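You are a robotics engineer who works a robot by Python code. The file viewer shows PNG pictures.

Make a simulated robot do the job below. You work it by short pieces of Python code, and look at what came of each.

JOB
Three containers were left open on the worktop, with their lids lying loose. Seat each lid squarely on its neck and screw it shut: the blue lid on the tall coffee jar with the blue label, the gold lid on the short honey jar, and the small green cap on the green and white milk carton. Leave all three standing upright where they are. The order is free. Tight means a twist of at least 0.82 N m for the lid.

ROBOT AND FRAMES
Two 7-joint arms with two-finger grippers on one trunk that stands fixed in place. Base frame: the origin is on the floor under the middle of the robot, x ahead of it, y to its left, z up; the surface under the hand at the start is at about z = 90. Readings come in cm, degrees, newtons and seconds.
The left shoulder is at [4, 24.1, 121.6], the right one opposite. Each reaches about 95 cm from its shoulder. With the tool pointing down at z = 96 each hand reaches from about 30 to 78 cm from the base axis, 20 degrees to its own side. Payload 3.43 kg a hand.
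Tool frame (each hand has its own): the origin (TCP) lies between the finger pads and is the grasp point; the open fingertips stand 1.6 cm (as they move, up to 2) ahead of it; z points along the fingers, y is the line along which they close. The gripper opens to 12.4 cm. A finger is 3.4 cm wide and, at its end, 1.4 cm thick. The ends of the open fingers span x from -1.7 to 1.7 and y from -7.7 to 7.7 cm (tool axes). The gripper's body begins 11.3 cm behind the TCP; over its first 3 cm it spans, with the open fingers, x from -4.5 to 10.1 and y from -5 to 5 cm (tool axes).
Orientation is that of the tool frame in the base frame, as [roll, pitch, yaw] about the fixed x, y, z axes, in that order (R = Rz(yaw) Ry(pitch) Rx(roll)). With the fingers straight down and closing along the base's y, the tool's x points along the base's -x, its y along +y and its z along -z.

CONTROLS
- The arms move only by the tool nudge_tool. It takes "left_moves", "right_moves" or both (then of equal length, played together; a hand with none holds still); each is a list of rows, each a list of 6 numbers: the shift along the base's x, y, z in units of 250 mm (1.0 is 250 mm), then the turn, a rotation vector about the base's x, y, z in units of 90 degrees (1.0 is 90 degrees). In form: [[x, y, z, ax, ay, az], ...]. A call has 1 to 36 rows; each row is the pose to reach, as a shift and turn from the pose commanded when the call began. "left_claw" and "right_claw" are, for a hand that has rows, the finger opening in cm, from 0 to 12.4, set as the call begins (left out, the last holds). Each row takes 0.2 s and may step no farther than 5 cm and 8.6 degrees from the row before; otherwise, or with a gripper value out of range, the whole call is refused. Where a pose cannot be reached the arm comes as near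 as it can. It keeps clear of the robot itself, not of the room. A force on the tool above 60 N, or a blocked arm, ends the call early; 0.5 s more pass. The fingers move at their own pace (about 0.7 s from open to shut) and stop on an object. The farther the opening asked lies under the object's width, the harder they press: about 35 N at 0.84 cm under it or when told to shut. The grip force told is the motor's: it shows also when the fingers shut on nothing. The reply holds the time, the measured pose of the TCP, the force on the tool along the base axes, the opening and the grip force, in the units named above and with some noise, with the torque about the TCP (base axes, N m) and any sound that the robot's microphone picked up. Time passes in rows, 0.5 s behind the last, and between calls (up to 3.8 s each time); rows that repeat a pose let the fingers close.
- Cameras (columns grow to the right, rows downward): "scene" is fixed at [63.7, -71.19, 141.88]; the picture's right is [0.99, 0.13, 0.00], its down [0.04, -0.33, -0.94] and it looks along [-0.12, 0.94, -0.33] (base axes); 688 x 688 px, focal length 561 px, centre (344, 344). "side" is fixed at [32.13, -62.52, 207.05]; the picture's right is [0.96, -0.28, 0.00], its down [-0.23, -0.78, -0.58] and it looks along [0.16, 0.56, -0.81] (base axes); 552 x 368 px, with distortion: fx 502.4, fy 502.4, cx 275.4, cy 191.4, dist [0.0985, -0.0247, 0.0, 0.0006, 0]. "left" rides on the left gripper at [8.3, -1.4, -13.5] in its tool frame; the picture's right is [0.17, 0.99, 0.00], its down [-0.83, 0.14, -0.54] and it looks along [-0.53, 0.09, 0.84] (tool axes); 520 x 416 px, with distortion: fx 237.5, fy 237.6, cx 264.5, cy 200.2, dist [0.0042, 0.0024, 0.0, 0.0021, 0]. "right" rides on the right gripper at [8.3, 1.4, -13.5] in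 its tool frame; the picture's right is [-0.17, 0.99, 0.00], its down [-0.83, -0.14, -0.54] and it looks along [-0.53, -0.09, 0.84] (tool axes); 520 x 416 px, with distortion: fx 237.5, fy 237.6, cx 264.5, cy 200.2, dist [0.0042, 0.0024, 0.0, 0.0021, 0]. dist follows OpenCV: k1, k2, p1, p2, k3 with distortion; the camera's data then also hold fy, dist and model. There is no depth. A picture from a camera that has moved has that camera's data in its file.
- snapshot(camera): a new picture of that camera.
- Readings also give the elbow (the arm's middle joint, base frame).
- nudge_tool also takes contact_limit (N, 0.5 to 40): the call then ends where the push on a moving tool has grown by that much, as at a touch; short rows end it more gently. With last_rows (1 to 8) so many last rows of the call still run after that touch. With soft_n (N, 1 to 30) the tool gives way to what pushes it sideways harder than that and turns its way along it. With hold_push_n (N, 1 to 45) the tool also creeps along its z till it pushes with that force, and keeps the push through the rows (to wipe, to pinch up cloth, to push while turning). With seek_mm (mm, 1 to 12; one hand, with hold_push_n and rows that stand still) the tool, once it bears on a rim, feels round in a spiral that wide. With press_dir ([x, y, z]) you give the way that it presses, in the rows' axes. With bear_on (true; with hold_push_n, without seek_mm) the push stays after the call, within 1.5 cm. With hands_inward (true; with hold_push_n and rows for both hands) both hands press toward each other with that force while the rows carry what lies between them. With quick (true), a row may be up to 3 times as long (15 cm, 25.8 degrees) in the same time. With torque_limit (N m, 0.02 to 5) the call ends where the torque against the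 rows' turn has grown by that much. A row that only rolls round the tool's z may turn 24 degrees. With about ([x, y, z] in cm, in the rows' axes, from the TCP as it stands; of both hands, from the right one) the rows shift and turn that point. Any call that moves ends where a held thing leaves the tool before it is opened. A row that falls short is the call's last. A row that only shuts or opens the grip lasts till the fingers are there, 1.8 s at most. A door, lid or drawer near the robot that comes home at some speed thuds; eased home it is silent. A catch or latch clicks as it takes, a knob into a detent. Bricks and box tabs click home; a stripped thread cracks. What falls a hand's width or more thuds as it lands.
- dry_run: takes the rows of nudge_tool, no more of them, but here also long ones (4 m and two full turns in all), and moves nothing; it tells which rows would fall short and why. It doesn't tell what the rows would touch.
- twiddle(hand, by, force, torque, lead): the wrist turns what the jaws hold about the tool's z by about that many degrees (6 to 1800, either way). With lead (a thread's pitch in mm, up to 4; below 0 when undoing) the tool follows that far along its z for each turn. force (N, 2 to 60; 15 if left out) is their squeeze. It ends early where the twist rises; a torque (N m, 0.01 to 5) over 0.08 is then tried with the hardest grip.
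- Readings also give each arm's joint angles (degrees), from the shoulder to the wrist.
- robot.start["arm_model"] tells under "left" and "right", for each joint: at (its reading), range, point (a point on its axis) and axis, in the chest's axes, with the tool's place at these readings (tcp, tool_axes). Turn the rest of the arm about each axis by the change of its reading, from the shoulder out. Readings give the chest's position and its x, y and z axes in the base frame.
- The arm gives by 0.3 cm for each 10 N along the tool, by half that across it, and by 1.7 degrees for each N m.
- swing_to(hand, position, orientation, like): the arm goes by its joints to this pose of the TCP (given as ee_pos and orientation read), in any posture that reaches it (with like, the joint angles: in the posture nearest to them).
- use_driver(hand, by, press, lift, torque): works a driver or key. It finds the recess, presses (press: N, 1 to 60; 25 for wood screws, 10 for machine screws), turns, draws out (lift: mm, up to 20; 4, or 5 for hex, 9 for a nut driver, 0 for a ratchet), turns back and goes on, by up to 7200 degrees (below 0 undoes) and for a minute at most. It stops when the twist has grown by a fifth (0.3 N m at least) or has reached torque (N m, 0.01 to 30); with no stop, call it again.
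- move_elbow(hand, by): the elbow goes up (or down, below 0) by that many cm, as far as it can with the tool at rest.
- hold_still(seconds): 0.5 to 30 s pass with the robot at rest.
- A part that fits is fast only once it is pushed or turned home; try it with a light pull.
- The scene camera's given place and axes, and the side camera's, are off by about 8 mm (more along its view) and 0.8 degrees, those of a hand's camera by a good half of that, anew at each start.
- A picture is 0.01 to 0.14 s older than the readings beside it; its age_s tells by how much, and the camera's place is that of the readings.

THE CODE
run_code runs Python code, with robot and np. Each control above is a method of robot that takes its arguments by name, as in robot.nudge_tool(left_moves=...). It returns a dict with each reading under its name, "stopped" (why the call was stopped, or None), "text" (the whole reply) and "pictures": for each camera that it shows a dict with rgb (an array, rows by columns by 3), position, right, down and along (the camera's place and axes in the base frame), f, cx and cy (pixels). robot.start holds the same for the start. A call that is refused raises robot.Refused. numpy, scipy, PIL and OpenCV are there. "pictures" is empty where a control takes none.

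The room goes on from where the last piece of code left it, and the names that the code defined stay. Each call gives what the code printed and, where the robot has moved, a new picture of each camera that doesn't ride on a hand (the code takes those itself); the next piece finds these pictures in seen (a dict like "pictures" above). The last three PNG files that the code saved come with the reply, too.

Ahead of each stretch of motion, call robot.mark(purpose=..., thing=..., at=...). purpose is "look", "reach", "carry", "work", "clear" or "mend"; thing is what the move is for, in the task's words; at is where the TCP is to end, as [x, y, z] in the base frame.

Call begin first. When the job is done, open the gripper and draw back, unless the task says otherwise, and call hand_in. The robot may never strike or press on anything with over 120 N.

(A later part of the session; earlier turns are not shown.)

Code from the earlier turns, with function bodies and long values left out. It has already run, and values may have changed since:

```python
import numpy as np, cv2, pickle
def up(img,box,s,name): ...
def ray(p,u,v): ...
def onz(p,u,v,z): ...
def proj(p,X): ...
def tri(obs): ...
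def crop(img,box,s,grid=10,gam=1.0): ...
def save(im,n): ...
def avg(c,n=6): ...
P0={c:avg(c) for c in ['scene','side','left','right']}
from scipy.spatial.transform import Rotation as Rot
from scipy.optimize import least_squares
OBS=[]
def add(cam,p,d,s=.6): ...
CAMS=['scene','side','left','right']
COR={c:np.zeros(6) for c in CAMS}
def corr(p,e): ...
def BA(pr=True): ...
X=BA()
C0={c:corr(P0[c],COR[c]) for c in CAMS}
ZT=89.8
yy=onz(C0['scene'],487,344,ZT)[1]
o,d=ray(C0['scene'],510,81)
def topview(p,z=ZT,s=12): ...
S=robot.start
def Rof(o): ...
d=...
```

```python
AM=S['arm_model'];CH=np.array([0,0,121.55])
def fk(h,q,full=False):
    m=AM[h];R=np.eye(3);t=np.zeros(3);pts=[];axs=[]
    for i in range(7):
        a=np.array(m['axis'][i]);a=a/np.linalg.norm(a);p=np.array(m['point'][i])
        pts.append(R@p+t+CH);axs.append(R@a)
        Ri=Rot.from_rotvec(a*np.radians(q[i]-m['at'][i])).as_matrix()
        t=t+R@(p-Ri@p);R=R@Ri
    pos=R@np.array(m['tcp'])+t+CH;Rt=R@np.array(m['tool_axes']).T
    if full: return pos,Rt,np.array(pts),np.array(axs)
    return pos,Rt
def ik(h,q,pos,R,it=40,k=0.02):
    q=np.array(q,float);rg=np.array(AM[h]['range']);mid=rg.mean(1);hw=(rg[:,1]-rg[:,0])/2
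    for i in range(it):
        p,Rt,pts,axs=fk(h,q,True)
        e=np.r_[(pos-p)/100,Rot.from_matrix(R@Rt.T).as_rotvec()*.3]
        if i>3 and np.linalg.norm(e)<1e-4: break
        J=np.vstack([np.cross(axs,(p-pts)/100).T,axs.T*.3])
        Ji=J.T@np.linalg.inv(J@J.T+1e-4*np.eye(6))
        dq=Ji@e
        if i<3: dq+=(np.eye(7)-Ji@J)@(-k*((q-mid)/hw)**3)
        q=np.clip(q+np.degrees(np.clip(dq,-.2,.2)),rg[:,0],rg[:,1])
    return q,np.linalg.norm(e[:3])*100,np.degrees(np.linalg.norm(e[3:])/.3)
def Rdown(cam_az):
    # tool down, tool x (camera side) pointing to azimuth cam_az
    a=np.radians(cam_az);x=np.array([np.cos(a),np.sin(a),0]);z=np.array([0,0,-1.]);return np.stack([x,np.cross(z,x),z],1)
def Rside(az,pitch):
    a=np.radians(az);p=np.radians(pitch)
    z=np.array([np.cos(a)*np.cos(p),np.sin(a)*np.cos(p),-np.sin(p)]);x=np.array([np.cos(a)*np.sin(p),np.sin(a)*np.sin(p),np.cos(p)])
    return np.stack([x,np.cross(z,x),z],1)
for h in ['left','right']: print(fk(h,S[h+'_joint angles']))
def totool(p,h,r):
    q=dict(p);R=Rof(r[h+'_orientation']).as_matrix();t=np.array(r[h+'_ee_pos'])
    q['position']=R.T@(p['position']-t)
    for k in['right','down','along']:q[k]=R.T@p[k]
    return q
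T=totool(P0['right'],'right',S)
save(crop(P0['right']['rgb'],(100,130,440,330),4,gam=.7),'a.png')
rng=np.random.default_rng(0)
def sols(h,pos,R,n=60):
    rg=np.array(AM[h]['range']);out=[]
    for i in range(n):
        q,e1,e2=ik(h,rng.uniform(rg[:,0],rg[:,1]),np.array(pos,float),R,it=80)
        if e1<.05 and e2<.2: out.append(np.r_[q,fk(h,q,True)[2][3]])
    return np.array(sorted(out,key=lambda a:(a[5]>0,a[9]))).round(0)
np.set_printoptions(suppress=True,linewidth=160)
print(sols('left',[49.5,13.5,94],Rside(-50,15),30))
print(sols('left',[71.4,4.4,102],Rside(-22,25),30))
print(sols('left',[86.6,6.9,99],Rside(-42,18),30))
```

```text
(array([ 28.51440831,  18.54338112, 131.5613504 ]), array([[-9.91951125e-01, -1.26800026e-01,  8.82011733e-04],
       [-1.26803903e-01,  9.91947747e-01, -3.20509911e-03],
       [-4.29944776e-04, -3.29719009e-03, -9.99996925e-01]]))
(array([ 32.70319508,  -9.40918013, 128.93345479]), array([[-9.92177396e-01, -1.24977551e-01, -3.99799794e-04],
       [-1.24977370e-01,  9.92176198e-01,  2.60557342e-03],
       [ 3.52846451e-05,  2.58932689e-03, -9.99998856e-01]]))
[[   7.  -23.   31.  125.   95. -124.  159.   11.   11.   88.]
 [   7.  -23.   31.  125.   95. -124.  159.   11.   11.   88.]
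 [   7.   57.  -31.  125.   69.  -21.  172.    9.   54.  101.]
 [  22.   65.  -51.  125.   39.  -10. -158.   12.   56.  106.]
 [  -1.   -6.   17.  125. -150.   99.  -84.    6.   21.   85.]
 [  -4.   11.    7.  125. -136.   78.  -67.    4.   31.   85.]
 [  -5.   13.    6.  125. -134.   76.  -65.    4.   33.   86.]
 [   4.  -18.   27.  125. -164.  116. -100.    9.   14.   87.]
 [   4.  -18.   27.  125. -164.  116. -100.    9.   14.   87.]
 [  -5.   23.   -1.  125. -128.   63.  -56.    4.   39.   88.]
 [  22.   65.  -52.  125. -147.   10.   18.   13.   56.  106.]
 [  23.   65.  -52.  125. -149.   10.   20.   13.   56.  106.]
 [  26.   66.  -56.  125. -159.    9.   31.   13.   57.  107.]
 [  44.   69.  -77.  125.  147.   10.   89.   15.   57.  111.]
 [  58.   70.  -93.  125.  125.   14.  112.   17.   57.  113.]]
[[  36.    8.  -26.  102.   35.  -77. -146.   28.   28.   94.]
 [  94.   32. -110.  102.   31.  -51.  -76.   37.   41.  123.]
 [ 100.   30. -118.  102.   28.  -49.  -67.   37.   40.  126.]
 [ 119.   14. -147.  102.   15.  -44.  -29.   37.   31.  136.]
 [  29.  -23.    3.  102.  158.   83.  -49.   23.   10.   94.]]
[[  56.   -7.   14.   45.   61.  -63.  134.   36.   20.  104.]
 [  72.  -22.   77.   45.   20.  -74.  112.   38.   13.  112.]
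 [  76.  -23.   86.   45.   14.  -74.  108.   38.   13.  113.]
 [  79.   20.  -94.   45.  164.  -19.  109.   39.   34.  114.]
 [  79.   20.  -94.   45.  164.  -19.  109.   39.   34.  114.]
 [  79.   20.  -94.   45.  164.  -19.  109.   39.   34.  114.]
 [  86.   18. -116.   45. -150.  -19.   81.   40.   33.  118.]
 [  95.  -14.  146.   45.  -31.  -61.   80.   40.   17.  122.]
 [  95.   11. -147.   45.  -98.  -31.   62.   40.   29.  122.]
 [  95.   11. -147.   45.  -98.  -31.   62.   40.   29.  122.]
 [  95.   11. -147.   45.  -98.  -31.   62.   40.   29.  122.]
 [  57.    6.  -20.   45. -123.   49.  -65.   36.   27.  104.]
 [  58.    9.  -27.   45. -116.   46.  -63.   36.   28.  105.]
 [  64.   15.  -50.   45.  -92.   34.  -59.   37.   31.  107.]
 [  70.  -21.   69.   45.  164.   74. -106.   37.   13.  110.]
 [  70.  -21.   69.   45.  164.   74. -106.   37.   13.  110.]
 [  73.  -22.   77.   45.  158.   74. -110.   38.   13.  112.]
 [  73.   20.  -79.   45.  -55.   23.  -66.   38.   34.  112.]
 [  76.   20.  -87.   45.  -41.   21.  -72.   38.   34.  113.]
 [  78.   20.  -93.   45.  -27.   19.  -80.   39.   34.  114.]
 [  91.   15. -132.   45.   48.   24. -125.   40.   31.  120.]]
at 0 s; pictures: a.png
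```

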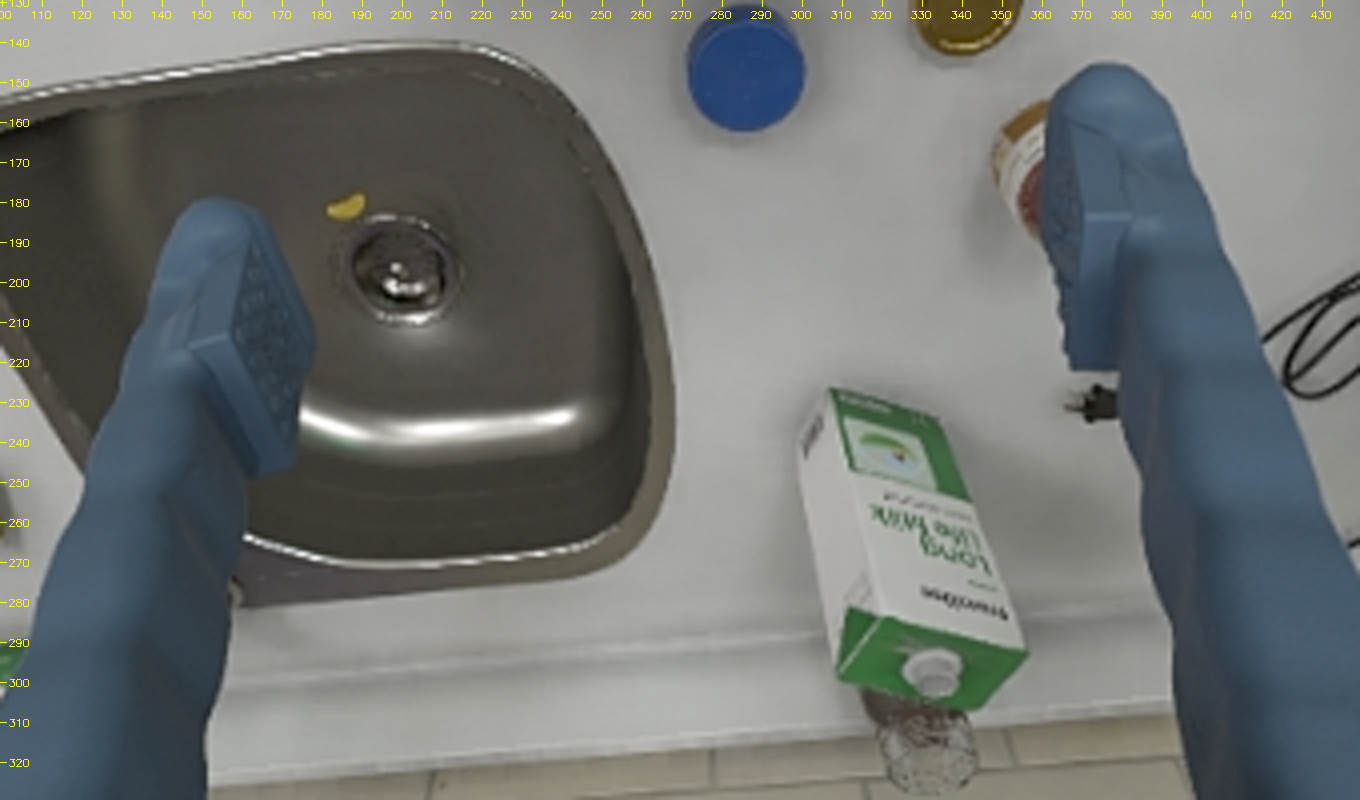

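```python
def onplane(p,u,v,ax,val):
    o,d=ray(p,u,v);return o+d*(val-o[ax])/d[ax]
def mirror(p):
    q=dict(p)
    for k in['position','right','down','along']: q[k]=p[k]*np.array([1,-1,1])
    return q
for a,b in [((370.75,182.5),(156.5,213)),((367,221.75),(173.25,246.25)),((367,160),(163,186.5)),((377,145.3),(154,179.2))]:
    print(tri([(T,*a),(mirror(T),*b)]))
def circ(c,r,n=72,R=np.eye(3)):
    t=np.linspace(0,2*np.pi,n);return np.array(c)+(np.stack([r*np.cos(t),r*np.sin(t),0*t],1))@R.T
def draw(im,p,box,s,pts,col=(255,0,0),dots=False):
    uv=(proj(p,pts)-box[:2]+.5)*s
    if dots:
        for a in uv: cv2.circle(im,(int(a[0]*16),int(a[1]*16)),16,col,-1,cv2.LINE_AA,4)
    else: cv2.polylines(im,[(uv*16).astype(np.int32)],False,col,1,cv2.LINE_AA,4)
box=(230,400,360,555);im=crop(C0['scene']['rgb'],box,7,gam=.8)
for n,r,hh in [('blue',3.15,2.8),('gold',2.85,1.2),('green',1.28,1.1),('honey',2.7,1.4)]:
    draw(im,C0['scene'],box,7,circ(X[n],r),dots=True);draw(im,C0['scene'],box,7,circ(X[n]-[0,0,hh],r),dots=True)
draw(im,C0['scene'],box,7,circ(X['honey']-[0,0,4],3.55),dots=True);draw(im,C0['scene'],box,7,circ(X['honey']-[0,0,8.8],3.55),dots=True)
save(im,'a.png')
box=(415,365,600,535);im=crop(C0['scene']['rgb'],box,6,gam=.8)
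for n,r,hh in [('coffee',2.95,0),('coffee',2.95,2.6),('coffee',4.0,5.5),('coffee',4.0,8),('coffee',4.0,13),('milk',1.05,0),('milk',1.55,.9)]:
    draw(im,C0['scene'],box,6,circ(X[n]-[0,0,hh],r),dots=True)
save(im,'b.png')
box=(370,150,430,220);im=crop(C0['side']['rgb'],box,12,gam=.8)
im2=im.copy()
for n,r,hh in [('coffee',2.95,0),('coffee',4.0,6),('coffee',4.0,15.5)]:
    draw(im,C0['side'],box,12,circ(X[n]-[0,0,hh],r),dots=True)
save(np.hstack([im,im2]),'c.png')
```

```text
(array([ 1.65377769,  5.93881825, -2.60885667]), [array([0. , 0.1]), array([ 0. , -0.1])])
(array([-0.85253376,  5.86279214, -2.73613073]), [array([ 0. , -0.1]), array([0., 0.])])
(array([1.37915234, 6.99088936, 0.94006991]), [array([-0.5, -2.2]), array([0.2, 2. ])])
(array([1.54768674, 8.1804882 , 2.35462593]), [array([-0. , -0.4]), array([0.1, 0.3])])
at 0 s; pictures: a.png, b.png, c.png
```

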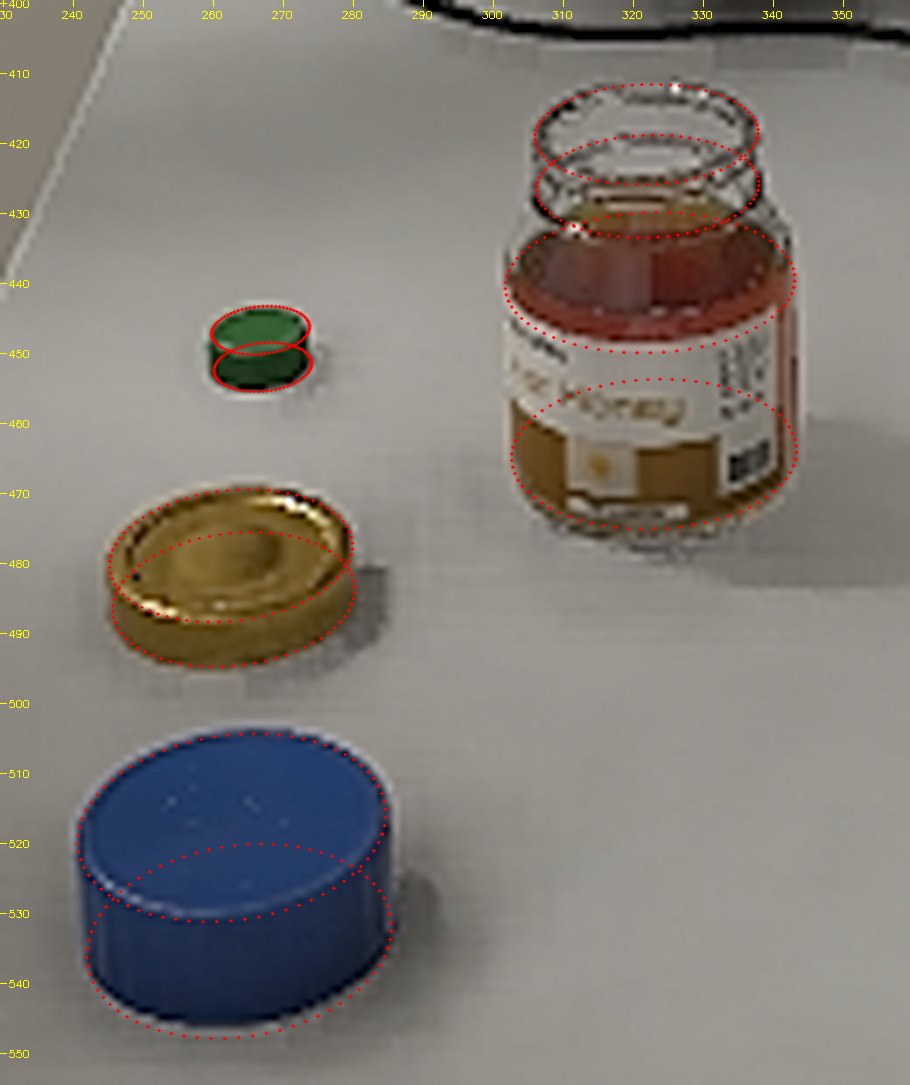

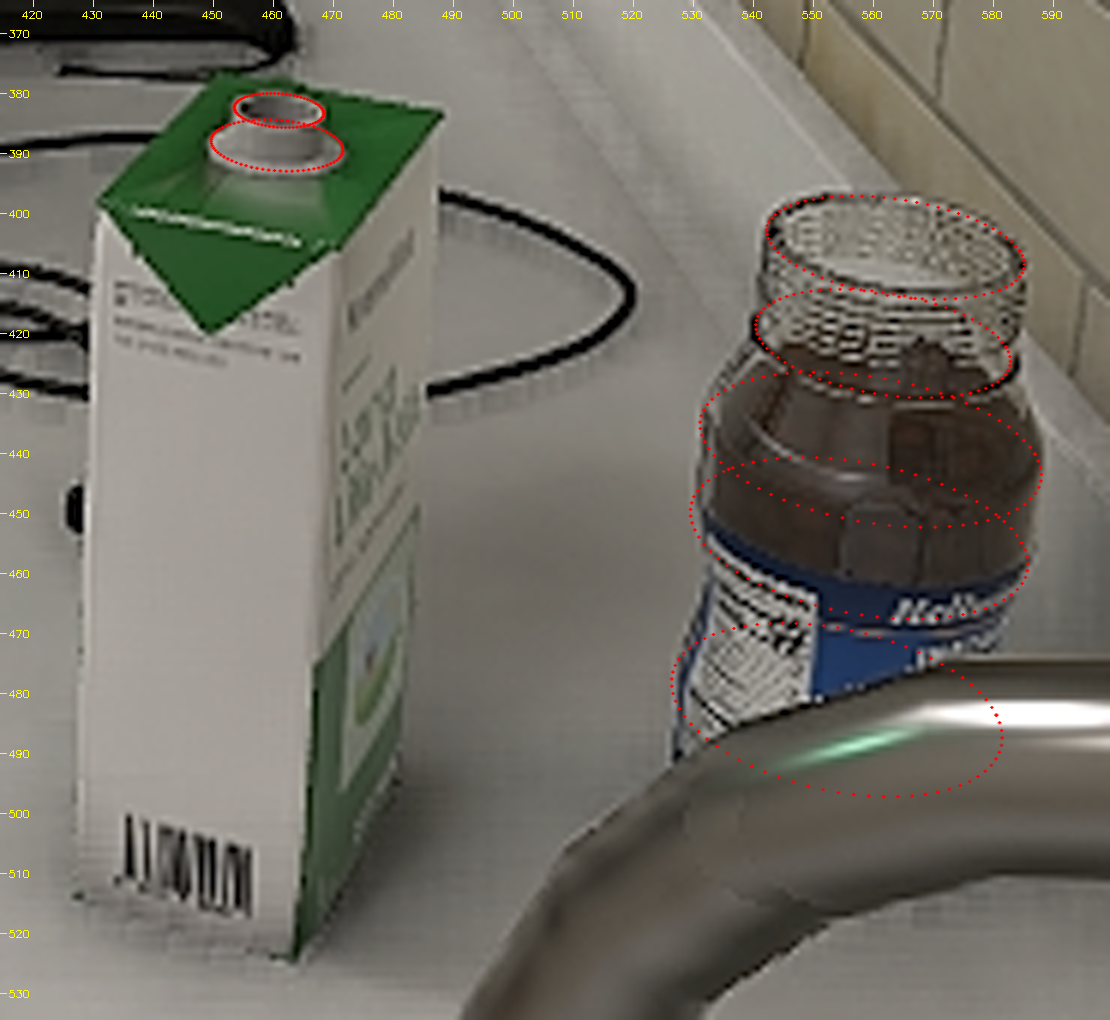

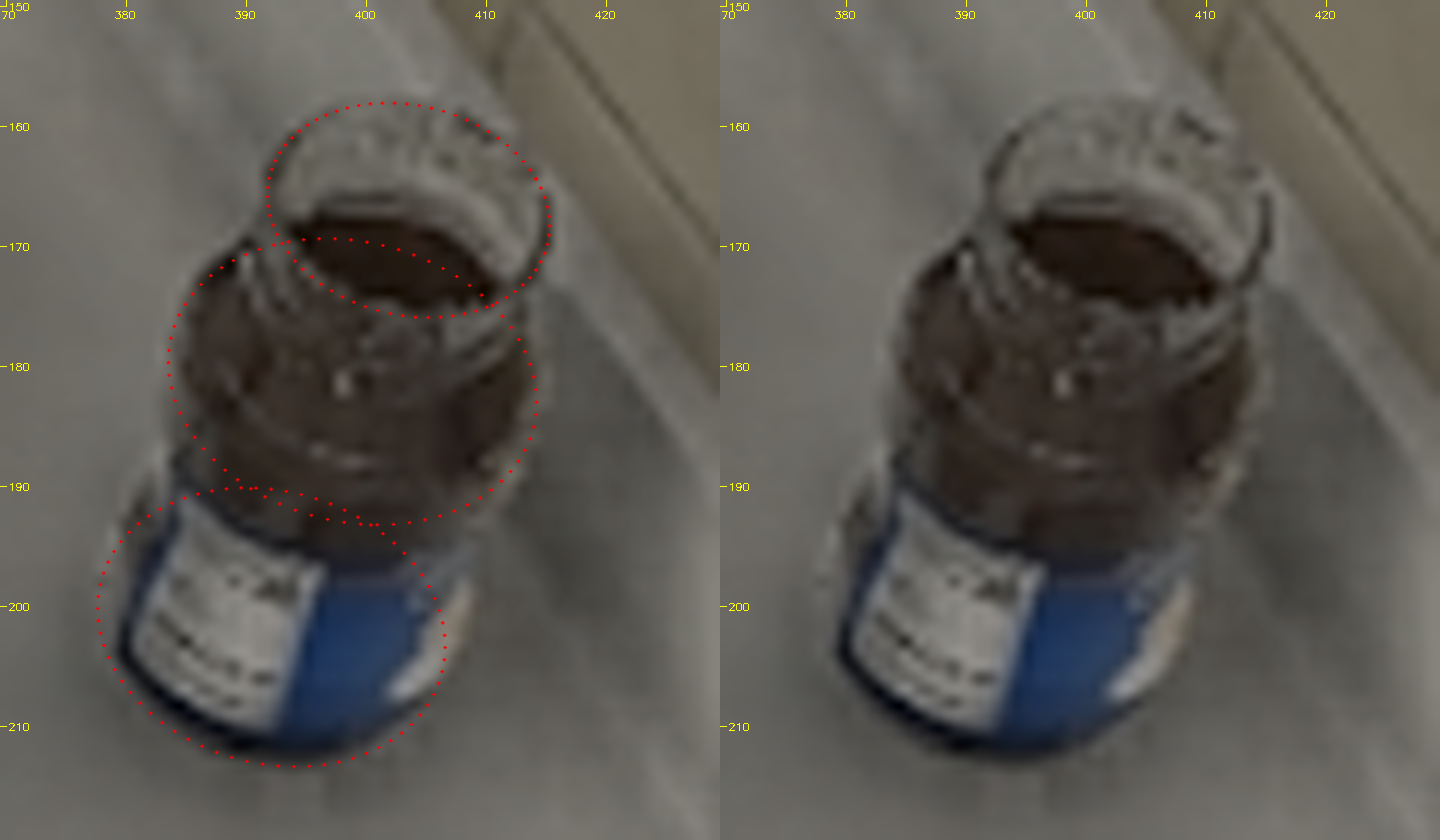

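```python
def simpath(h,q,way,n=12,pr=True):
    q=np.array(q,float)
    for pos,R in way:
        p0,R0=fk(h,q);rv=Rot.from_matrix(R@R0.T).as_rotvec();m6=999
        for s in np.linspace(0,1,n+1)[1:]:
            q,e1,e2=ik(h,q,p0+(np.array(pos)-p0)*s,Rot.from_rotvec(rv*s).as_matrix()@R0,k=0.0);m6=min(m6,abs(q[5]))
        if pr: print(np.round(pos,1),q.round(0),'elbow',fk(h,q,True)[2][3].round(0),'err',round(e1,2),round(e2,1),'min q6',round(m6))
    return q
pre=np.array([42.5,23.5,101.]);Rh=Rside(-55,25)
for q0 in ([10,60,-45,130,-100,30,-20],[25,70,-60,130,-100,30,-20],[40,75,-80,130,-100,30,-20]):
    q,e1,e2=ik('left',q0,pre,Rh,k=0);print(q.round(0),e1,fk('left',q,True)[2][3].round(0))
    simpath('left',q,[([49.5,13.5,93.7],Rh),([45,20,101],Rh),([62,8.5,105],Rside(-22,30)),([71.4,4.4,102],Rside(-22,30)),([63,6,102],Rside(-22,30)),([71.4,4.4,102],Rside(-22,30)),([63,8,104],Rside(-22,30)),([70,20,104],Rside(-40,30)),([80,13,101],Rside(-42,25)),([86.6,6.9,97],Rside(-42,25)),([77,17,99],Rside(-50,25)),([61,12,99],Rside(-70,25)),([60,6,97],Rside(-70,25))])
print('right')
simpath('right',S['right_joint angles'],[([40.4,7.3,92],Rdown(187)),([49.5,13.5,101],Rdown(187)),([38.3,18.2,92],Rdown(187)),([63,6,112],Rdown(170)),([43.5,-4.6,92],Rdown(170)),([60,6,107],Rdown(170))])
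```

```text
[ 21.  96. -45. 135. -39.  13. -75.] 0.002911247734713887 [  5.  61. 124.]
[49.5 13.5 93.7] [  20.   61.  -40.  125. -119.   33.  -20.] elbow [ 13.  55. 104.] err 0.0 0.0 min q6 12
[ 45  20 101] [ 13.  84. -30. 134. -90.  21. -29.] elbow [  8.  60. 117.] err 0.0 0.0 min q6 21
[ 62.    8.5 105. ] [  88.   45.  -95.  122. -164.   68.   57.] elbow [ 32.  48. 120.] err 2.35 6.5 min q6 26
[ 71.4   4.4 102. ] [  93.   32. -106.  100. -164.   52.   66.] elbow [ 37.  41. 122.] err 0.4 1.3 min q6 52
[ 63   6 102] [ 106.   35. -122.  119. -164.   60.   84.] elbow [ 35.  43. 129.] err 3.89 11.7 min q6 53
[ 71.4   4.4 102. ] [  99.   30. -114.  100. -164.   49.   75.] elbow [ 37.  40. 126.] err 0.41 1.5 min q6 49
[ 63   8 104] [ 102.   41. -113.  120. -164.   60.   73.] elbow [ 33.  46. 127.] err 2.43 7.3 min q6 50
[ 70  20 104] [ 120.   44. -144.   97. -119.   -4.   49.] elbow [ 29.  48. 133.] err 0.0 0.0 min q6 4
[ 80  13 101] [ 105.   28. -139.   71. -115.  -16.   58.] elbow [ 37.  39. 128.] err 0.0 0.0 min q6 5
[86.6  6.9 97. ] [  94.    9. -147.   41. -118.  -27.   80.] elbow [ 41.  28. 122.] err 0.01 0.0 min q6 17
[77 17 99] [ 106.   31. -146.   70. -120.  -32.   66.] elbow [ 36.  41. 128.] err 0.0 0.0 min q6 27
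[61 12 99] [ 113.   41. -147.   96. -130.  -35.   59.] elbow [ 32.  47. 130.] err 0.01 0.0 min q6 32
[60  6 97] [ 107.   38. -139.   98. -127.  -25.   50.] elbow [ 34.  45. 128.] err 0.0 0.0 min q6 25
[ 35.  95. -58. 135. -47.  14. -68.] 0.004308183168515061 [  5.  61. 123.]
[49.5 13.5 93.7] [  33.   66.  -56.  125. -120.   24.  -11.] elbow [ 15.  57. 108.] err 0.0 0.0 min q6 14
[ 45  20 101] [ 34.  86. -53. 134. -87.  18. -30.] elbow [  8.  60. 118.] err 0.0 0.0 min q6 18
[ 62.    8.5 105. ] [  88.   45.  -95.  122. -164.   68.   57.] elbow [ 32.  48. 120.] err 2.33 6.5 min q6 21
[ 71.4   4.4 102. ] [  93.   32. -106.  100. -164.   52.   66.] elbow [ 37.  41. 122.] err 0.4 1.3 min q6 52
[ 63   6 102] [ 106.   35. -122.  119. -164.   60.   84.] elbow [ 35.  43. 129.] err 3.89 11.7 min q6 53
[ 71.4   4.4 102. ] [  99.   30. -114.  100. -164.   49.   75.] elbow [ 37.  40. 126.] err 0.41 1.5 min q6 49
[ 63   8 104] [ 102.   41. -113.  120. -164.   60.   73.] elbow [ 33.  46. 127.] err 2.43 7.3 min q6 50
[ 70  20 104] [ 120.   44. -144.   97. -119.   -4.   49.] elbow [ 29.  48. 133.] err 0.0 0.0 min q6 4
[ 80  13 101] [ 105.   28. -139.   71. -115.  -16.   58.] elbow [ 37.  39. 128.] err 0.0 0.0 min q6 5
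[86.6  6.9 97. ] [  94.    9. -147.   41. -118.  -27.   80.] elbow [ 41.  28. 122.] err 0.01 0.0 min q6 17
[77 17 99] [ 106.   31. -146.   70. -120.  -32.   66.] elbow [ 36.  41. 128.] err 0.0 0.0 min q6 27
[61 12 99] [ 113.   41. -147.   96. -130.  -35.   59.] elbow [ 32.  47. 130.] err 0.01 0.0 min q6 32
[60  6 97] [ 107.   38. -139.   98. -127.  -25.   50.] elbow [ 34.  45. 128.] err 0.0 0.0 min q6 25
[ 52.  94. -74. 135. -53.  16. -63.] 0.005960319974701314 [  5.  61. 122.]
[49.5 13.5 93.7] [  46.   69.  -71.  125. -124.   18.   -1.] elbow [ 16.  57. 111.] err 0.0 0.0 min q6 13
[ 45  20 101] [ 54.  87. -73. 134. -85.  16. -30.] elbow [  9.  61. 119.] err 0.0 0.0 min q6 15
[ 62.    8.5 105. ] [  89.   45.  -97.  122. -164.   67.   58.] elbow [ 32.  48. 121.] err 2.3 6.4 min q6 18
[ 71.4   4.4 102. ] [  93.   32. -106.  100. -164.   52.   66.] elbow [ 37.  41. 123.] err 0.39 1.3 min q6 52
[ 63   6 102] [ 106.   35. -122.  119. -164.   60.   84.] elbow [ 35.  43. 129.] err 3.89 11.7 min q6 53
[ 71.4   4.4 102. ] [  99.   30. -114.  100. -164.   49.   75.] elbow [ 37.  40. 126.] err 0.41 1.5 min q6 49
[ 63   8 104] [ 102.   41. -113.  120. -164.   60.   73.] elbow [ 33.  46. 127.] err 2.43 7.3 min q6 50
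[ 70  20 104] [ 120.   44. -144.   97. -119.   -4.   49.] elbow [ 29.  48. 133.] err 0.0 0.0 min q6 4
[ 80  13 101] [ 105.   28. -139.   71. -115.  -16.   58.] elbow [ 37.  39. 128.] err 0.0 0.0 min q6 5
[86.6  6.9 97. ] [  94.    9. -147.   41. -118.  -27.   80.] elbow [ 41.  28. 122.] err 0.01 0.0 min q6 17
[77 17 99] [ 106.   31. -146.   70. -120.  -32.   66.] elbow [ 36.  41. 128.] err 0.0 0.0 min q6 27
[61 12 99] [ 113.   41. -147.   96. -130.  -35.   59.] elbow [ 32.  47. 130.] err 0.01 0.0 min q6 32
[60  6 97] [ 107.   38. -139.   98. -127.  -25.   50.] elbow [ 34.  45. 128.] err 0.0 0.0 min q6 25
right
[40.4  7.3 92. ] [  92.    7. -100.  103. -120.   96. -120.] elbow [ 41. -26. 122.] err 0.0 0.0 min q6 96
[ 49.5  13.5 101. ] [ 100.   -4.  -97.   75. -111.  103. -141.] elbow [ 40. -18. 128.] err 0.0 0.0 min q6 97
[38.3 18.2 92. ] [  91.  -10.  -99.   88. -118.   97. -119.] elbow [ 40. -15. 122.] err 0.0 0.0 min q6 97
[ 63   6 112] [ 109.   -8. -102.   39. -106.  117. -163.] elbow [ 38. -16. 132.] err 0.0 0.0 min q6 98
[43.5 -4.6 92. ] [  92.   25. -101.  112. -121.   96. -113.] elbow [ 38. -37. 122.] err 0.0 0.0 min q6 96
[ 60   6 107] [ 105.   -1. -100.   57. -107.  110. -148.] elbow [ 39. -20. 131.] err 0.0 0.0 min q6 97
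at 0 s; pictures: none, as the robot has not moved
```

```python
pre=np.array([45,21.5,101.]);Rh=Rside(-55,15)
for q0 in ([100,70,-130,125,-50,-40,-50],[80,70,-110,125,-50,-30,-50],[120,70,-135,125,-50,-50,-50]):
    q,e1,e2=ik('left',q0,pre,Rh,k=0);print(q.round(0),e1,fk('left',q,True)[2][3].round(0))
    Rc=Rside(-22,15);Rk=Rside(-42,12)
    simpath('left',q,[([49.5,13.5,93.7],Rh),([50,13,105],Rh),([62,8.5,106],Rc),([71.4,4.4,104],Rc),([63,6,104],Rc),([71.4,4.4,104],Rc),([63,8,105],Rc),([70,20,104],Rk),([80,13,99],Rk),([86.6,6.9,97],Rk),([77,17,99],Rside(-50,12)),([61,12,99],Rside(-80,12)),([60,6,97],Rside(-80,12))])
    qs=np.array(S['left_joint angles'])
    print(np.array([np.r_[fk('left',qs+(q-qs)*s)[0],fk('left',qs+(q-qs)*s,True)[2][3]] for s in np.linspace(0,1,9)]).round(0))
```

```text
[ 107.   88. -135.  130. -162.  -13.   56.] 0.005237346264162109 [  8.  61. 120.]
[49.5 13.5 93.7] [ 62.  69. -97. 122. -89.  -9. -23.] elbow [ 18.  57. 114.] err 0.0 0.0 min q6 9
[ 50  13 105] [ 101.   72. -122.  131.  -46.   -7.  -51.] elbow [ 18.  58. 123.] err 0.0 0.0 min q6 7
[ 62.    8.5 106. ] [ 108.   39. -129.  125.   14.  -67.  -46.] elbow [ 33.  45. 129.] err 0.0 0.0 min q6 14
[ 71.4   4.4 104. ] [ 104.   28. -127.  104.   11.  -55.  -45.] elbow [ 37.  39. 128.] err 0.0 0.0 min q6 55
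[ 63   6 104] [ 104.   35. -127.  121.   14.  -69.  -44.] elbow [ 35.  43. 128.] err 0.0 0.0 min q6 56
[ 71.4   4.4 104. ] [ 104.   28. -127.  104.   11.  -55.  -45.] elbow [ 37.  39. 128.] err 0.0 0.0 min q6 55
[ 63   8 105] [ 107.   38. -128.  123.   12.  -66.  -45.] elbow [ 34.  45. 128.] err 0.0 0.0 min q6 56
[ 70  20 104] [ 65.  58. -76.  97. -71.   9. -38.] elbow [ 24.  54. 113.] err 0.0 0.0 min q6 5
[80 13 99] [ 60.  35. -65.  70. -68.  18. -58.] elbow [ 32.  43. 107.] err 0.0 0.0 min q6 9
[86.6  6.9 97. ] [ 62.  15. -55.  41. -64.  28. -80.] elbow [ 37.  31. 106.] err 0.0 0.0 min q6 18
[77 17 99] [ 55.  39. -55.  69. -62.  36. -78.] elbow [ 30.  45. 106.] err 0.0 0.0 min q6 28
[61 12 99] [ 50.  46. -55.  82. -59.  62. -97.] elbow [ 26.  49. 105.] err 0.0 0.0 min q6 38
[60  6 97] [ 49.  42. -57.  85. -61.  54. -92.] elbow [ 27.  46. 104.] err 0.0 0.0 min q6 54
[[ 29.  19. 132.  23.  48. 142.]
 [ 39.  20. 128.  23.  51. 139.]
 [ 49.  22. 124.  22.  53. 135.]
 [ 55.  25. 121.  21.  55. 132.]
 [ 59.  27. 117.  19.  57. 130.]
 [ 60.  27. 114.  17.  58. 127.]
 [ 58.  26. 109.  14.  59. 124.]
 [ 53.  24. 105.  11.  60. 122.]
 [ 45.  22. 101.   8.  61. 120.]]
[ 119.   88. -147.  130. -158.  -13.   53.] 0.008167788724712934 [  8.  61. 121.]
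[49.5 13.5 93.7] [  74.   68. -111.  122.  -85.  -15.  -22.] elbow [ 19.  57. 116.] err 0.0 0.0 min q6 13
[ 50  13 105] [ 103.   71. -125.  131.  -51.   -8.  -45.] elbow [ 18.  58. 123.] err 0.0 0.0 min q6 8
[ 62.    8.5 106. ] [ 110.   38. -131.  125.   13.  -67.  -43.] elbow [ 33.  45. 130.] err 0.0 0.0 min q6 15
[ 71.4   4.4 104. ] [ 105.   27. -129.  104.   11.  -55.  -42.] elbow [ 37.  38. 129.] err 0.0 0.0 min q6 55
[ 63   6 104] [ 106.   33. -130.  121.   13.  -69.  -41.] elbow [ 35.  42. 129.] err 0.0 0.0 min q6 56
[ 71.4   4.4 104. ] [ 105.   27. -129.  104.   11.  -55.  -42.] elbow [ 37.  38. 129.] err 0.0 0.0 min q6 55
[ 63   8 105] [ 109.   36. -131.  123.   12.  -66.  -42.] elbow [ 34.  44. 130.] err 0.0 0.0 min q6 56
[ 70  20 104] [ 63.  58. -73.  97. -75.  10. -35.] elbow [ 24.  54. 112.] err 0.0 0.0 min q6 7
[80 13 99] [ 59.  35. -63.  70. -71.  19. -57.] elbow [ 32.  43. 106.] err 0.0 0.0 min q6 11
[86.6  6.9 97. ] [ 62.  15. -54.  41. -67.  29. -80.] elbow [ 37.  31. 106.] err 0.0 0.0 min q6 19
[77 17 99] [ 54.  38. -53.  69. -65.  36. -77.] elbow [ 30.  45. 105.] err 0.0 0.0 min q6 28
[61 12 99] [ 49.  45. -53.  82. -60.  63. -97.] elbow [ 26.  48. 105.] err 0.0 0.0 min q6 39
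[60  6 97] [ 48.  41. -55.  85. -63.  55. -92.] elbow [ 27.  46. 103.] err 0.0 0.0 min q6 55
[[ 29.  19. 132.  23.  48. 142.]
 [ 39.  20. 128.  23.  51. 139.]
 [ 48.  23. 124.  22.  53. 136.]
 [ 55.  25. 121.  20.  55. 134.]
 [ 59.  27. 117.  18.  57. 131.]
 [ 60.  28. 113.  16.  58. 128.]
 [ 58.  27. 109.  14.  59. 126.]
 [ 53.  25. 105.  11.  60. 123.]
 [ 45.  21. 101.   8.  61. 121.]]
[ 119.   88. -147.  130. -158.  -13.   53.] 0.004542989994178986 [  8.  61. 121.]
[49.5 13.5 93.7] [  74.   68. -111.  122.  -85.  -15.  -22.] elbow [ 19.  57. 116.] err 0.0 0.0 min q6 13
[ 50  13 105] [ 103.   71. -125.  131.  -51.   -8.  -45.] elbow [ 18.  58. 123.] err 0.0 0.0 min q6 8
[ 62.    8.5 106. ] [ 110.   38. -131.  125.   13.  -67.  -43.] elbow [ 33.  45. 130.] err 0.0 0.0 min q6 15
[ 71.4   4.4 104. ] [ 105.   27. -129.  104.   11.  -55.  -42.] elbow [ 37.  38. 129.] err 0.0 0.0 min q6 55
[ 63   6 104] [ 106.   33. -130.  121.   13.  -69.  -41.] elbow [ 35.  42. 129.] err 0.0 0.0 min q6 56
[ 71.4   4.4 104. ] [ 105.   27. -129.  104.   11.  -55.  -42.] elbow [ 37.  38. 129.] err 0.0 0.0 min q6 55
[ 63   8 105] [ 109.   36. -131.  123.   12.  -66.  -42.] elbow [ 34.  44. 130.] err 0.0 0.0 min q6 56
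[ 70  20 104] [ 63.  58. -73.  97. -75.  10. -35.] elbow [ 24.  54. 112.] err 0.0 0.0 min q6 7
[80 13 99] [ 59.  35. -63.  70. -71.  19. -57.] elbow [ 32.  43. 106.] err 0.0 0.0 min q6 11
[86.6  6.9 97. ] [ 62.  15. -54.  41. -67.  29. -80.] elbow [ 37.  31. 106.] err 0.0 0.0 min q6 19
[77 17 99] [ 54.  38. -53.  69. -65.  36. -77.] elbow [ 30.  45. 105.] err 0.0 0.0 min q6 28
[61 12 99] [ 49.  45. -53.  82. -60.  63. -97.] elbow [ 26.  48. 105.] err 0.0 0.0 min q6 39
[60  6 97] [ 48.  41. -55.  85. -63.  55. -92.] elbow [ 27.  46. 103.] err 0.0 0.0 min q6 55
[[ 29.  19. 132.  23.  48. 142.]
 [ 39.  20. 128.  23.  51. 139.]
 [ 48.  23. 124.  22.  53. 136.]
 [ 55.  25. 121.  20.  55. 134.]
 [ 59.  27. 117.  18.  57. 131.]
 [ 60.  28. 113.  16.  58. 128.]
 [ 58.  27. 109.  14.  59. 126.]
 [ 53.  25. 105.  11.  60. 123.]
 [ 45.  22. 101.   8.  61. 121.]]
at 0 s; pictures: none, as the robot has not moved
```

```python
pre=np.array([46.5,15.8,104.5]);Rh=Rside(-36,18)
for q0 in ([100,60,-120,135,10,-40,-80],[80,60,-100,135,10,-30,-100]):
    q,e1,e2=ik('left',q0,pre,Rh,k=0);print(q.round(0),e1,fk('left',q,True)[2][3].round(0))
    Rc=Rside(-22,18)
    simpath('left',q,[([49.5,13.5,93.7],Rh),([50,13,105],Rh),([62,8.5,106],Rc),([71.4,4.4,104],Rc),([63,6,104],Rc)])
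    qs=np.array(S['left_joint angles'])
    print(np.array([np.r_[fk('left',qs+(q-qs)*s)[0],fk('left',qs+(q-qs)*s,True)[2][3]] for s in np.linspace(0,1,9)]).round(0))
def row(p0,R0,p,R): return list((np.array(p)-p0)/25)+list(Rot.from_matrix(R@R0.T).as_rotvec()/(np.pi/2))
CMD={h:[np.array(S[h+'_ee_pos']),Rof(S[h+'_orientation']).as_matrix()] for h in['left','right']}
def dry(h,way): return robot.dry_run(**{h+'_moves':[row(*CMD[h],p,R) for p,R in way]})['text']
print(dry('right',[([40.4,7.3,100],Rdown(187)),([40.4,7.3,92],Rdown(187)),([45,10,106],Rdown(187)),([49.5,13.5,101],Rdown(187)),([38.3,18.2,100],Rdown(187)),([38.3,18.2,92],Rdown(187)),([45,10,112],Rdown(180)),([63,6,115],Rdown(170)),([63,6,112],Rdown(170)),([43.5,-4.6,92],Rdown(170)),([60,6,110],Rdown(170))]))
for x in [64,65,66]: print(x,dry('right',[([45,10,112],Rdown(180)),([x,5,114],Rdown(170))]))
```

```text
[  98.   77. -122.  144.    2.  -41.  -80.] 2.999108171890854 [ 15.  59. 121.]
[49.5 13.5 93.7] [  78.   64. -119.  133.  -21.  -46.  -62.] elbow [ 22.  56. 116.] err 0.0 0.0 min q6 41
[ 50  13 105] [  98.   67. -120.  142.    5.  -45.  -75.] elbow [ 21.  57. 122.] err 0.0 0.0 min q6 45
[ 62.    8.5 106. ] [  97.   45. -112.  125.   22.  -65.  -64.] elbow [ 32.  48. 124.] err 0.0 0.0 min q6 47
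[ 71.4   4.4 104. ] [  94.   33. -112.  104.   19.  -53.  -66.] elbow [ 36.  42. 123.] err 0.0 0.0 min q6 53
[ 63   6 104] [  94.   40. -112.  121.   20.  -67.  -62.] elbow [ 34.  46. 122.] err 0.0 0.0 min q6 54
[[ 29.  19. 132.  23.  48. 142.]
 [ 31.  16. 127.  24.  50. 139.]
 [ 32.  12. 122.  24.  52. 136.]
 [ 33.   8. 120.  23.  53. 133.]
 [ 35.   5. 119.  22.  55. 130.]
 [ 38.   3. 119.  21.  56. 127.]
 [ 43.   5. 117.  20.  57. 125.]
 [ 47.  10. 112.  17.  58. 123.]
 [ 49.  18. 104.  15.  59. 121.]]
[ 74.  78. -96. 144.   9. -40. -90.] 3.008202414372615 [ 14.  59. 118.]
[49.5 13.5 93.7] [ 58.  66. -96. 133. -15. -40. -77.] elbow [ 19.  56. 112.] err 0.0 0.0 min q6 40
[ 50  13 105] [ 77.  70. -96. 142.  14. -44. -89.] elbow [ 19.  57. 118.] err 0.0 0.0 min q6 41
[ 62.    8.5 106. ] [ 79.  48. -92. 125.  26. -66. -79.] elbow [ 31.  49. 116.] err 0.0 0.0 min q6 47
[ 71.4   4.4 104. ] [ 80.  35. -93. 104.  23. -55. -83.] elbow [ 35.  43. 116.] err 0.0 0.0 min q6 55
[ 63   6 104] [ 77.  43. -92. 121.  23. -68. -78.] elbow [ 32.  47. 115.] err 0.0 0.0 min q6 56
[[ 29.  19. 132.  23.  48. 142.]
 [ 31.  16. 127.  24.  50. 138.]
 [ 31.  11. 123.  25.  52. 134.]
 [ 32.   7. 122.  24.  54. 130.]
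 [ 33.   4. 122.  23.  55. 127.]
 [ 37.   3. 122.  22.  56. 124.]
 [ 43.   5. 119.  19.  58. 121.]
 [ 48.  10. 113.  17.  59. 119.]
 [ 49.  18. 104.  14.  59. 118.]]
every row is in reach
64 every row is in reach
65 every row is in reach
66 right hand would fall short: row 2 (row 2: joint 7 at its end (1 is at the shoulder); short by 1.2 cm and 1.0 degrees; no clear posture reaches the last pose from here; it does with the tool turned by [9.0, -12.0, 0.0] degrees about the base axes)
at 0 s; pictures: scene, side
```

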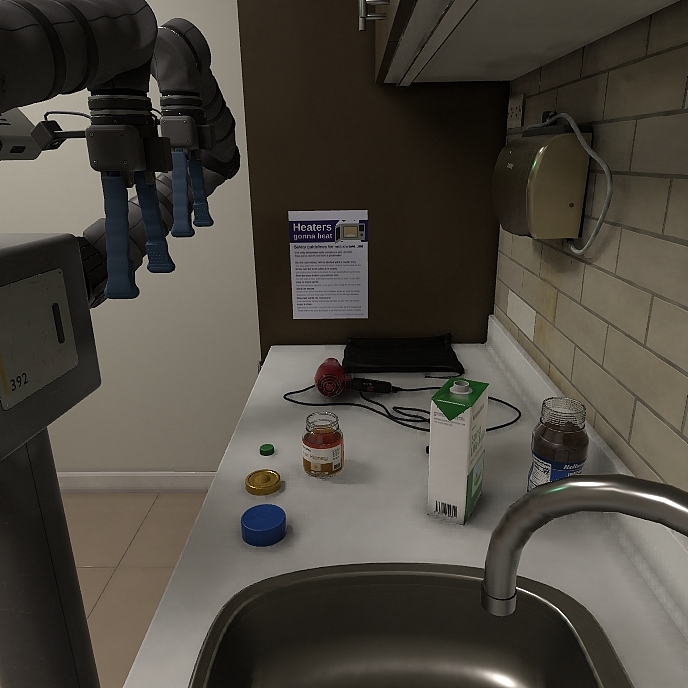

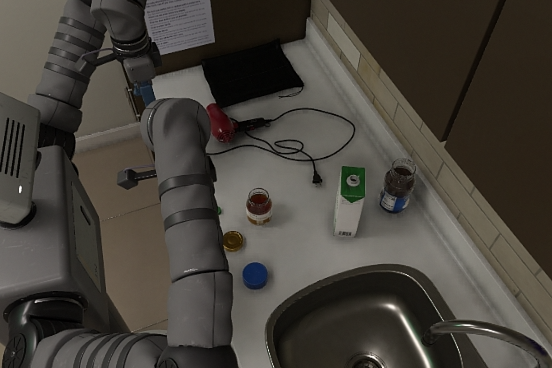

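```python
RH=Rside(98,20)
print('right')
q=simpath('right',S['right_joint angles'],[([52.5,2,99],RH),([49.5,13.5,93.7],RH),([52.5,2,100],RH),([66,-7,105],Rside(68,20)),([71.4,4.4,103],Rside(68,20)),([67,5.7,103],Rside(68,20)),([71.4,4.4,103],Rside(68,20)),([66,-7,105],Rside(68,20)),([43.5,-4.6,100],Rdown(170)),([43.5,-4.6,92],Rdown(170)),([60,6,107],Rdown(180))],n=20)
print('left')
q=simpath('left',S['left_joint angles'],[([40.4,7.3,100],Rdown(0)),([40.4,7.3,92],Rdown(0)),([49.5,13.5,101],Rdown(70)),([49.5,13.5,101],Rdown(-60)),([49.5,13.5,101],Rdown(-200)),([38.3,18.2,100],Rdown(-60)),([38.3,18.2,92],Rdown(-60)),([67,5.7,114],Rdown(70))],n=20)
```

```text
right
[52.5  2.  99. ] [ 59.  37. -66.  90. -70.  64. -87.] elbow [ 31. -44. 107.] err 0.0 0.0 min q6 64
[49.5 13.5 93.7] [ 56.  24. -72.  88. -76.  51. -79.] elbow [ 33. -36. 103.] err 0.0 0.0 min q6 51
[ 52.5   2.  100. ] [ 60.  37. -66.  91. -70.  64. -86.] elbow [ 31. -44. 107.] err 0.0 0.0 min q6 52
[ 66  -7 105] [ 64.  44. -63.  89. -76.  45. -60.] elbow [ 30. -47. 110.] err 0.0 0.0 min q6 45
[ 71.4   4.4 103. ] [ 68.  25. -67.  73. -79.  42. -59.] elbow [ 36. -37. 110.] err 0.0 0.0 min q6 42
[ 67.    5.7 103. ] [ 67.  30. -71.  85. -86.  35. -45.] elbow [ 35. -40. 110.] err 0.0 0.0 min q6 35
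[ 71.4   4.4 103. ] [ 68.  25. -67.  73. -79.  42. -59.] elbow [ 36. -37. 110.] err 0.0 0.0 min q6 35
[ 66  -7 105] [ 64.  44. -64.  89. -76.  45. -60.] elbow [ 30. -47. 110.] err 0.0 0.0 min q6 42
[ 43.5  -4.6 100. ] [ 103.   26. -100.  112. -111.   98. -115.] elbow [ 38. -37. 129.] err 0.0 0.0 min q6 49
[43.5 -4.6 92. ] [  95.   25. -104.  112. -117.   92. -111.] elbow [ 38. -37. 124.] err 0.0 0.0 min q6 92
[ 60   6 107] [ 107.   -1. -103.   57. -103.  107. -158.] elbow [ 39. -20. 131.] err 0.0 0.0 min q6 93
left
[ 40.4   7.3 100. ] [  82.   30.  -77.  121. -136.  127.   45.] elbow [ 37.  40. 118.] err 0.0 0.0 min q6 126
[40.4  7.3 92. ] [  74.   31.  -81.  120. -142.  120.   47.] elbow [ 36.  40. 113.] err 0.0 0.0 min q6 120
[ 49.5  13.5 101. ] [  78.   34.  -68.  107. -148.  137.   88.] elbow [ 35.  42. 116.] err 0.0 0.0 min q6 121
[ 49.5  13.5 101. ] [  93.   37.  -87.  107. -125.  115.  -28.] elbow [ 35.  44. 123.] err 0.0 0.0 min q6 115
[ 49.5  13.5 101. ] [ 104.   36. -102.  107. -111.  100. -162.] elbow [ 35.  43. 129.] err 0.0 0.0 min q6 100
[ 38.3  18.2 100. ] [  91.   51.  -85.  131. -124.  115.  -18.] elbow [ 30.  50. 122.] err 0.0 0.0 min q6 101
[38.3 18.2 92. ] [  82.   50.  -90.  130. -132.  107.  -14.] elbow [ 29.  50. 118.] err 0.0 0.0 min q6 107
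[ 67.    5.7 114. ] [ 101.    3.  -79.   40. -141.  135.   58.] elbow [ 40.  23. 129.] err 0.0 0.0 min q6 109
at 0 s; pictures: none, as the robot has not moved
```

```python
from scipy.ndimage import gaussian_filter1d
from scipy.spatial.transform import Slerp
LAST=S
def pose(h): return np.array(LAST[h+'_ee_pos'],float),Rof(LAST[h+'_orientation']).as_matrix()
def dense(h,way,start=None,rnd=.6):
    p0,R0=start or pose(h);W=[(p0,R0)]+[(np.array(p,float),R) for p,R in way]
    ps=[];qs=[]
    for (a,A),(b,B) in zip(W[:-1],W[1:]):
        rv=Rot.from_matrix(B@A.T).as_rotvec();L=max(np.linalg.norm(b-a)/4.,np.degrees(np.linalg.norm(rv))/8.2,.05)
        for s in np.linspace(0,1,int(L*40)+1,endpoint=False):
            ps.append(a+(b-a)*s);q=(Rot.from_rotvec(rv*s)*Rot.from_matrix(A)).as_quat()
            qs.append(-q if qs and q@qs[-1]<0 else q)
    ps.append(W[-1][0]);q=Rot.from_matrix(W[-1][1]).as_quat();qs.append(-q if q@qs[-1]<0 else q)
    D=np.c_[ps,qs]
    if rnd and len(way)>1:
        k=len(D)-1;E=np.r_[2*D[0]-D[k:0:-1],D,2*D[-1]-D[-2:-k-2:-1]];D=gaussian_filter1d(E,rnd*40,axis=0,mode='nearest',truncate=min(3,k/(rnd*40)))[k:k+len(D)]
    Rs=Rot.from_quat(D[:,3:]);ds=np.maximum(np.linalg.norm(np.diff(D[:,:3],axis=0),axis=1)/4.,np.degrees((Rs[1:]*Rs[:-1].inv()).magnitude())/8.2)+1e-9
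    return D[:,:3],Rs,np.r_[0,np.cumsum(ds)]
def plan(ways,n=None,rnd=.6):
    Ds={h:dense(h,w,rnd=rnd) for h,w in ways.items()};L=max(d[2][-1] for d in Ds.values())
    def prof(n):
        i=np.arange(n);return np.minimum(1,np.minimum(i+1,n-i)/3.)
    m=1
    while prof(m).sum()<L: m+=1
    n=max(m,n or 0);s=np.cumsum(prof(n));s/=s[-1]
    out={}
    for h,(ps,Rs,l) in Ds.items():
        t=np.minimum(s*l[-1],l[-1]);out[h]=list(zip(np.stack([np.interp(t,l,ps[:,k]) for k in range(3)],1),Slerp(l,Rs)(t).as_matrix()))
    return out
def rows(pl):
    o={}
    for h,w in pl.items():
        p0,R0=pose(h);o[h+'_moves']=[[float(v) for v in row(p0,R0,p,R)] for p,R in w]
    return o
def show(r,hs=('left','right')):
    print('t',r['time'],'stopped:',r['stopped'])
    for h in hs: print(h,r[h+'_ee_pos'],r[h+'_orientation'],'F',r[h+'_contact_force'],'T',r[h+'_wrist_torque'],'w',r[h+'_width'],'g',r[h+'_grip_force'],'q',r[h+'_joint angles'],'el',r[h+'_elbow'])
    for k in r:
        if k not in S: print(k,':',r[k])
def nudge(**kw):
    global LAST
    r=robot.nudge_tool(**kw);LAST=r;show(r);return r
def go(ways,n=None,rnd=.6,**kw): return nudge(**rows(plan(ways,n,rnd)),**kw)
def spheres(p,R,w):
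    L=[(0,0,-14,5.8),(0,0,-19,4.5),(0,0,-25,7),(9,0,-14.4,2.6),(7,0,-16.5,1.5),(-3,0,-13,3)]
    for sg in(1,-1):
        for z in(.5,-2.5,-5.5,-8.5): L.append((0,sg*((w/2+.7)*(z+11)/11+3.6*(-z)/11),z,1.6))
    L=np.array(L);return p+L[:,:3]@R.T,L[:,3]
def gap(pl,wl,wr):
    n=len(list(pl.values())[0]);o=[]
    for i in range(n):
        a,ra=spheres(*(pl['left'][i] if 'left' in pl else pose('left')),wl);b,rb=spheres(*(pl['right'][i] if 'right' in pl else pose('right')),wr)
        o.append((np.linalg.norm(a[:,None]-b[None],axis=2)-ra[:,None]-rb[None]).min())
    return np.round(o,1)
RH=Rside(98,20)
pl=plan({'left':[([34,16,115],Rdown(280)),([40.4,7.3,98.5],Rdown(15))],'right':[([53.5,0.5,100],RH)]},rnd=2)
print(len(pl['left']),gap(pl,8,10))
print(robot.dry_run(**rows(pl))['text'])
```

```text
25 [14.6 14.2 13.7 13.4 13.2 13.1 13.1 13.3 12.7 12.  11.5 11.1 10.8 10.6 10.5 10.6 10.8 11.1 10.1  8.4  6.9  5.6  4.5  3.9  3.6]
left hand would fall short: row 24, 25 (row 24: joint 7 at its end (1 is at the shoulder); short by 0.4 cm and 112.0 degrees; another posture of the arm reaches the last pose)
at 0 s; pictures: scene, side
```

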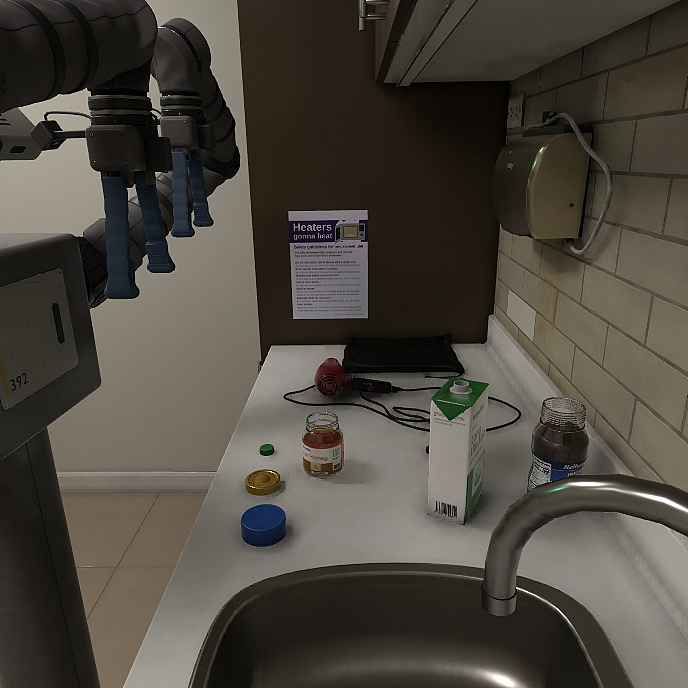

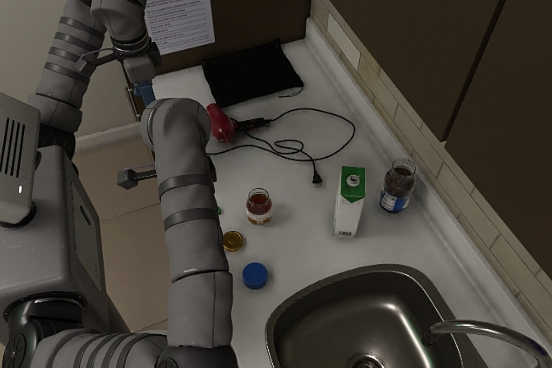

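```python
def rows(pl):
    o={}
    for h,w in pl.items():
        p0,R0=pose(h);L=[];prev=np.zeros(3)
        for p,R in w:
            rv=Rot.from_matrix(R@R0.T).as_rotvec();a=np.linalg.norm(rv)
            if a>1e-6: rv=min([rv*(1+2*np.pi*k/a) for k in(-1,0,1)],key=lambda v:np.linalg.norm(v-prev))
            prev=rv;L.append([float(v) for v in list((np.array(p)-p0)/25)+list(rv/(np.pi/2))])
        o[h+'_moves']=L
    return o
t=robot.dry_run(**rows(pl))['text'];print(t)
if t.startswith('every'):
    robot.mark(purpose='reach',thing='gold lid',at=[40.4,7.3,91.9])
    r=nudge(**rows(pl),left_claw=7.6,right_claw=10.0)
    print(r['text'])
    P1={c:avg(c) for c in CAMS}
    save(crop(P1['left']['rgb'],(0,0,520,416),2,grid=40,gam=.8),'l.png');save(crop(P1['right']['rgb'],(0,0,520,416),2,grid=40,gam=.8),'r.png')
```

```text
every row is in reach
t 5.6 stopped: None
left [40.32, 7.38, 98.46] [-179.7, -0.4, 14.8] F [0.0, 0.0, -0.8] T [-0.01, -0.01, -0.03] w 7.59 g 0.1 q [79.2, 29.9, -75.8, 120.7, -140.0, 128.5, 58.0] el [36.82, 39.81, 116.29]
right [53.47, 0.59, 99.88] [179.7, -70.0, 98.5] F [-0.2, 0.1, -0.1] T [0.02, 0.0, -0.01] w 10.0 g 0.0 q [60.2, 37.4, -66.1, 88.8, -68.7, 66.5, -89.2] el [31.74, -44.31, 107.22]
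left joints allow a turn about the tool's z of : [250.0, -130.0]
right joints allow a turn about the tool's z of : [320.0, -80.0]
time: 5.6
left_ee_pos: [40.32, 7.38, 98.46]
left_orientation: [-179.7, -0.4, 14.8]
left_contact_force: [0.0, 0.0, -0.8]
left_wrist_torque: [-0.01, -0.01, -0.03]
left_width: 7.59
left_grip_force: 0.1
left_joint angles: [79.2, 29.9, -75.8, 120.7, -140.0, 128.5, 58.0]
left_elbow: [36.82, 39.81, 116.29]
right_ee_pos: [53.47, 0.59, 99.88]
right_orientation: [179.7, -70.0, 98.5]
right_contact_force: [-0.2, 0.1, -0.1]
right_wrist_torque: [0.02, 0.0, -0.01]
right_width: 10.0
right_grip_force: 0.0
right_joint angles: [60.2, 37.4, -66.1, 88.8, -68.7, 66.5, -89.2]
right_elbow: [31.74, -44.31, 107.22]
left joints allow a turn about the tool's z of: [250.0, -130.0]
right joints allow a turn about the tool's z of: [320.0, -80.0]
chest position: [-0.05, 0.06, 121.47]
chest axes: [[1.0, 0.0, 0.0], [0.0, 1.0, 0.0], [0.0, 0.0, 1.0]]
at 6 s; pictures: scene, side, l.png, r.png
```

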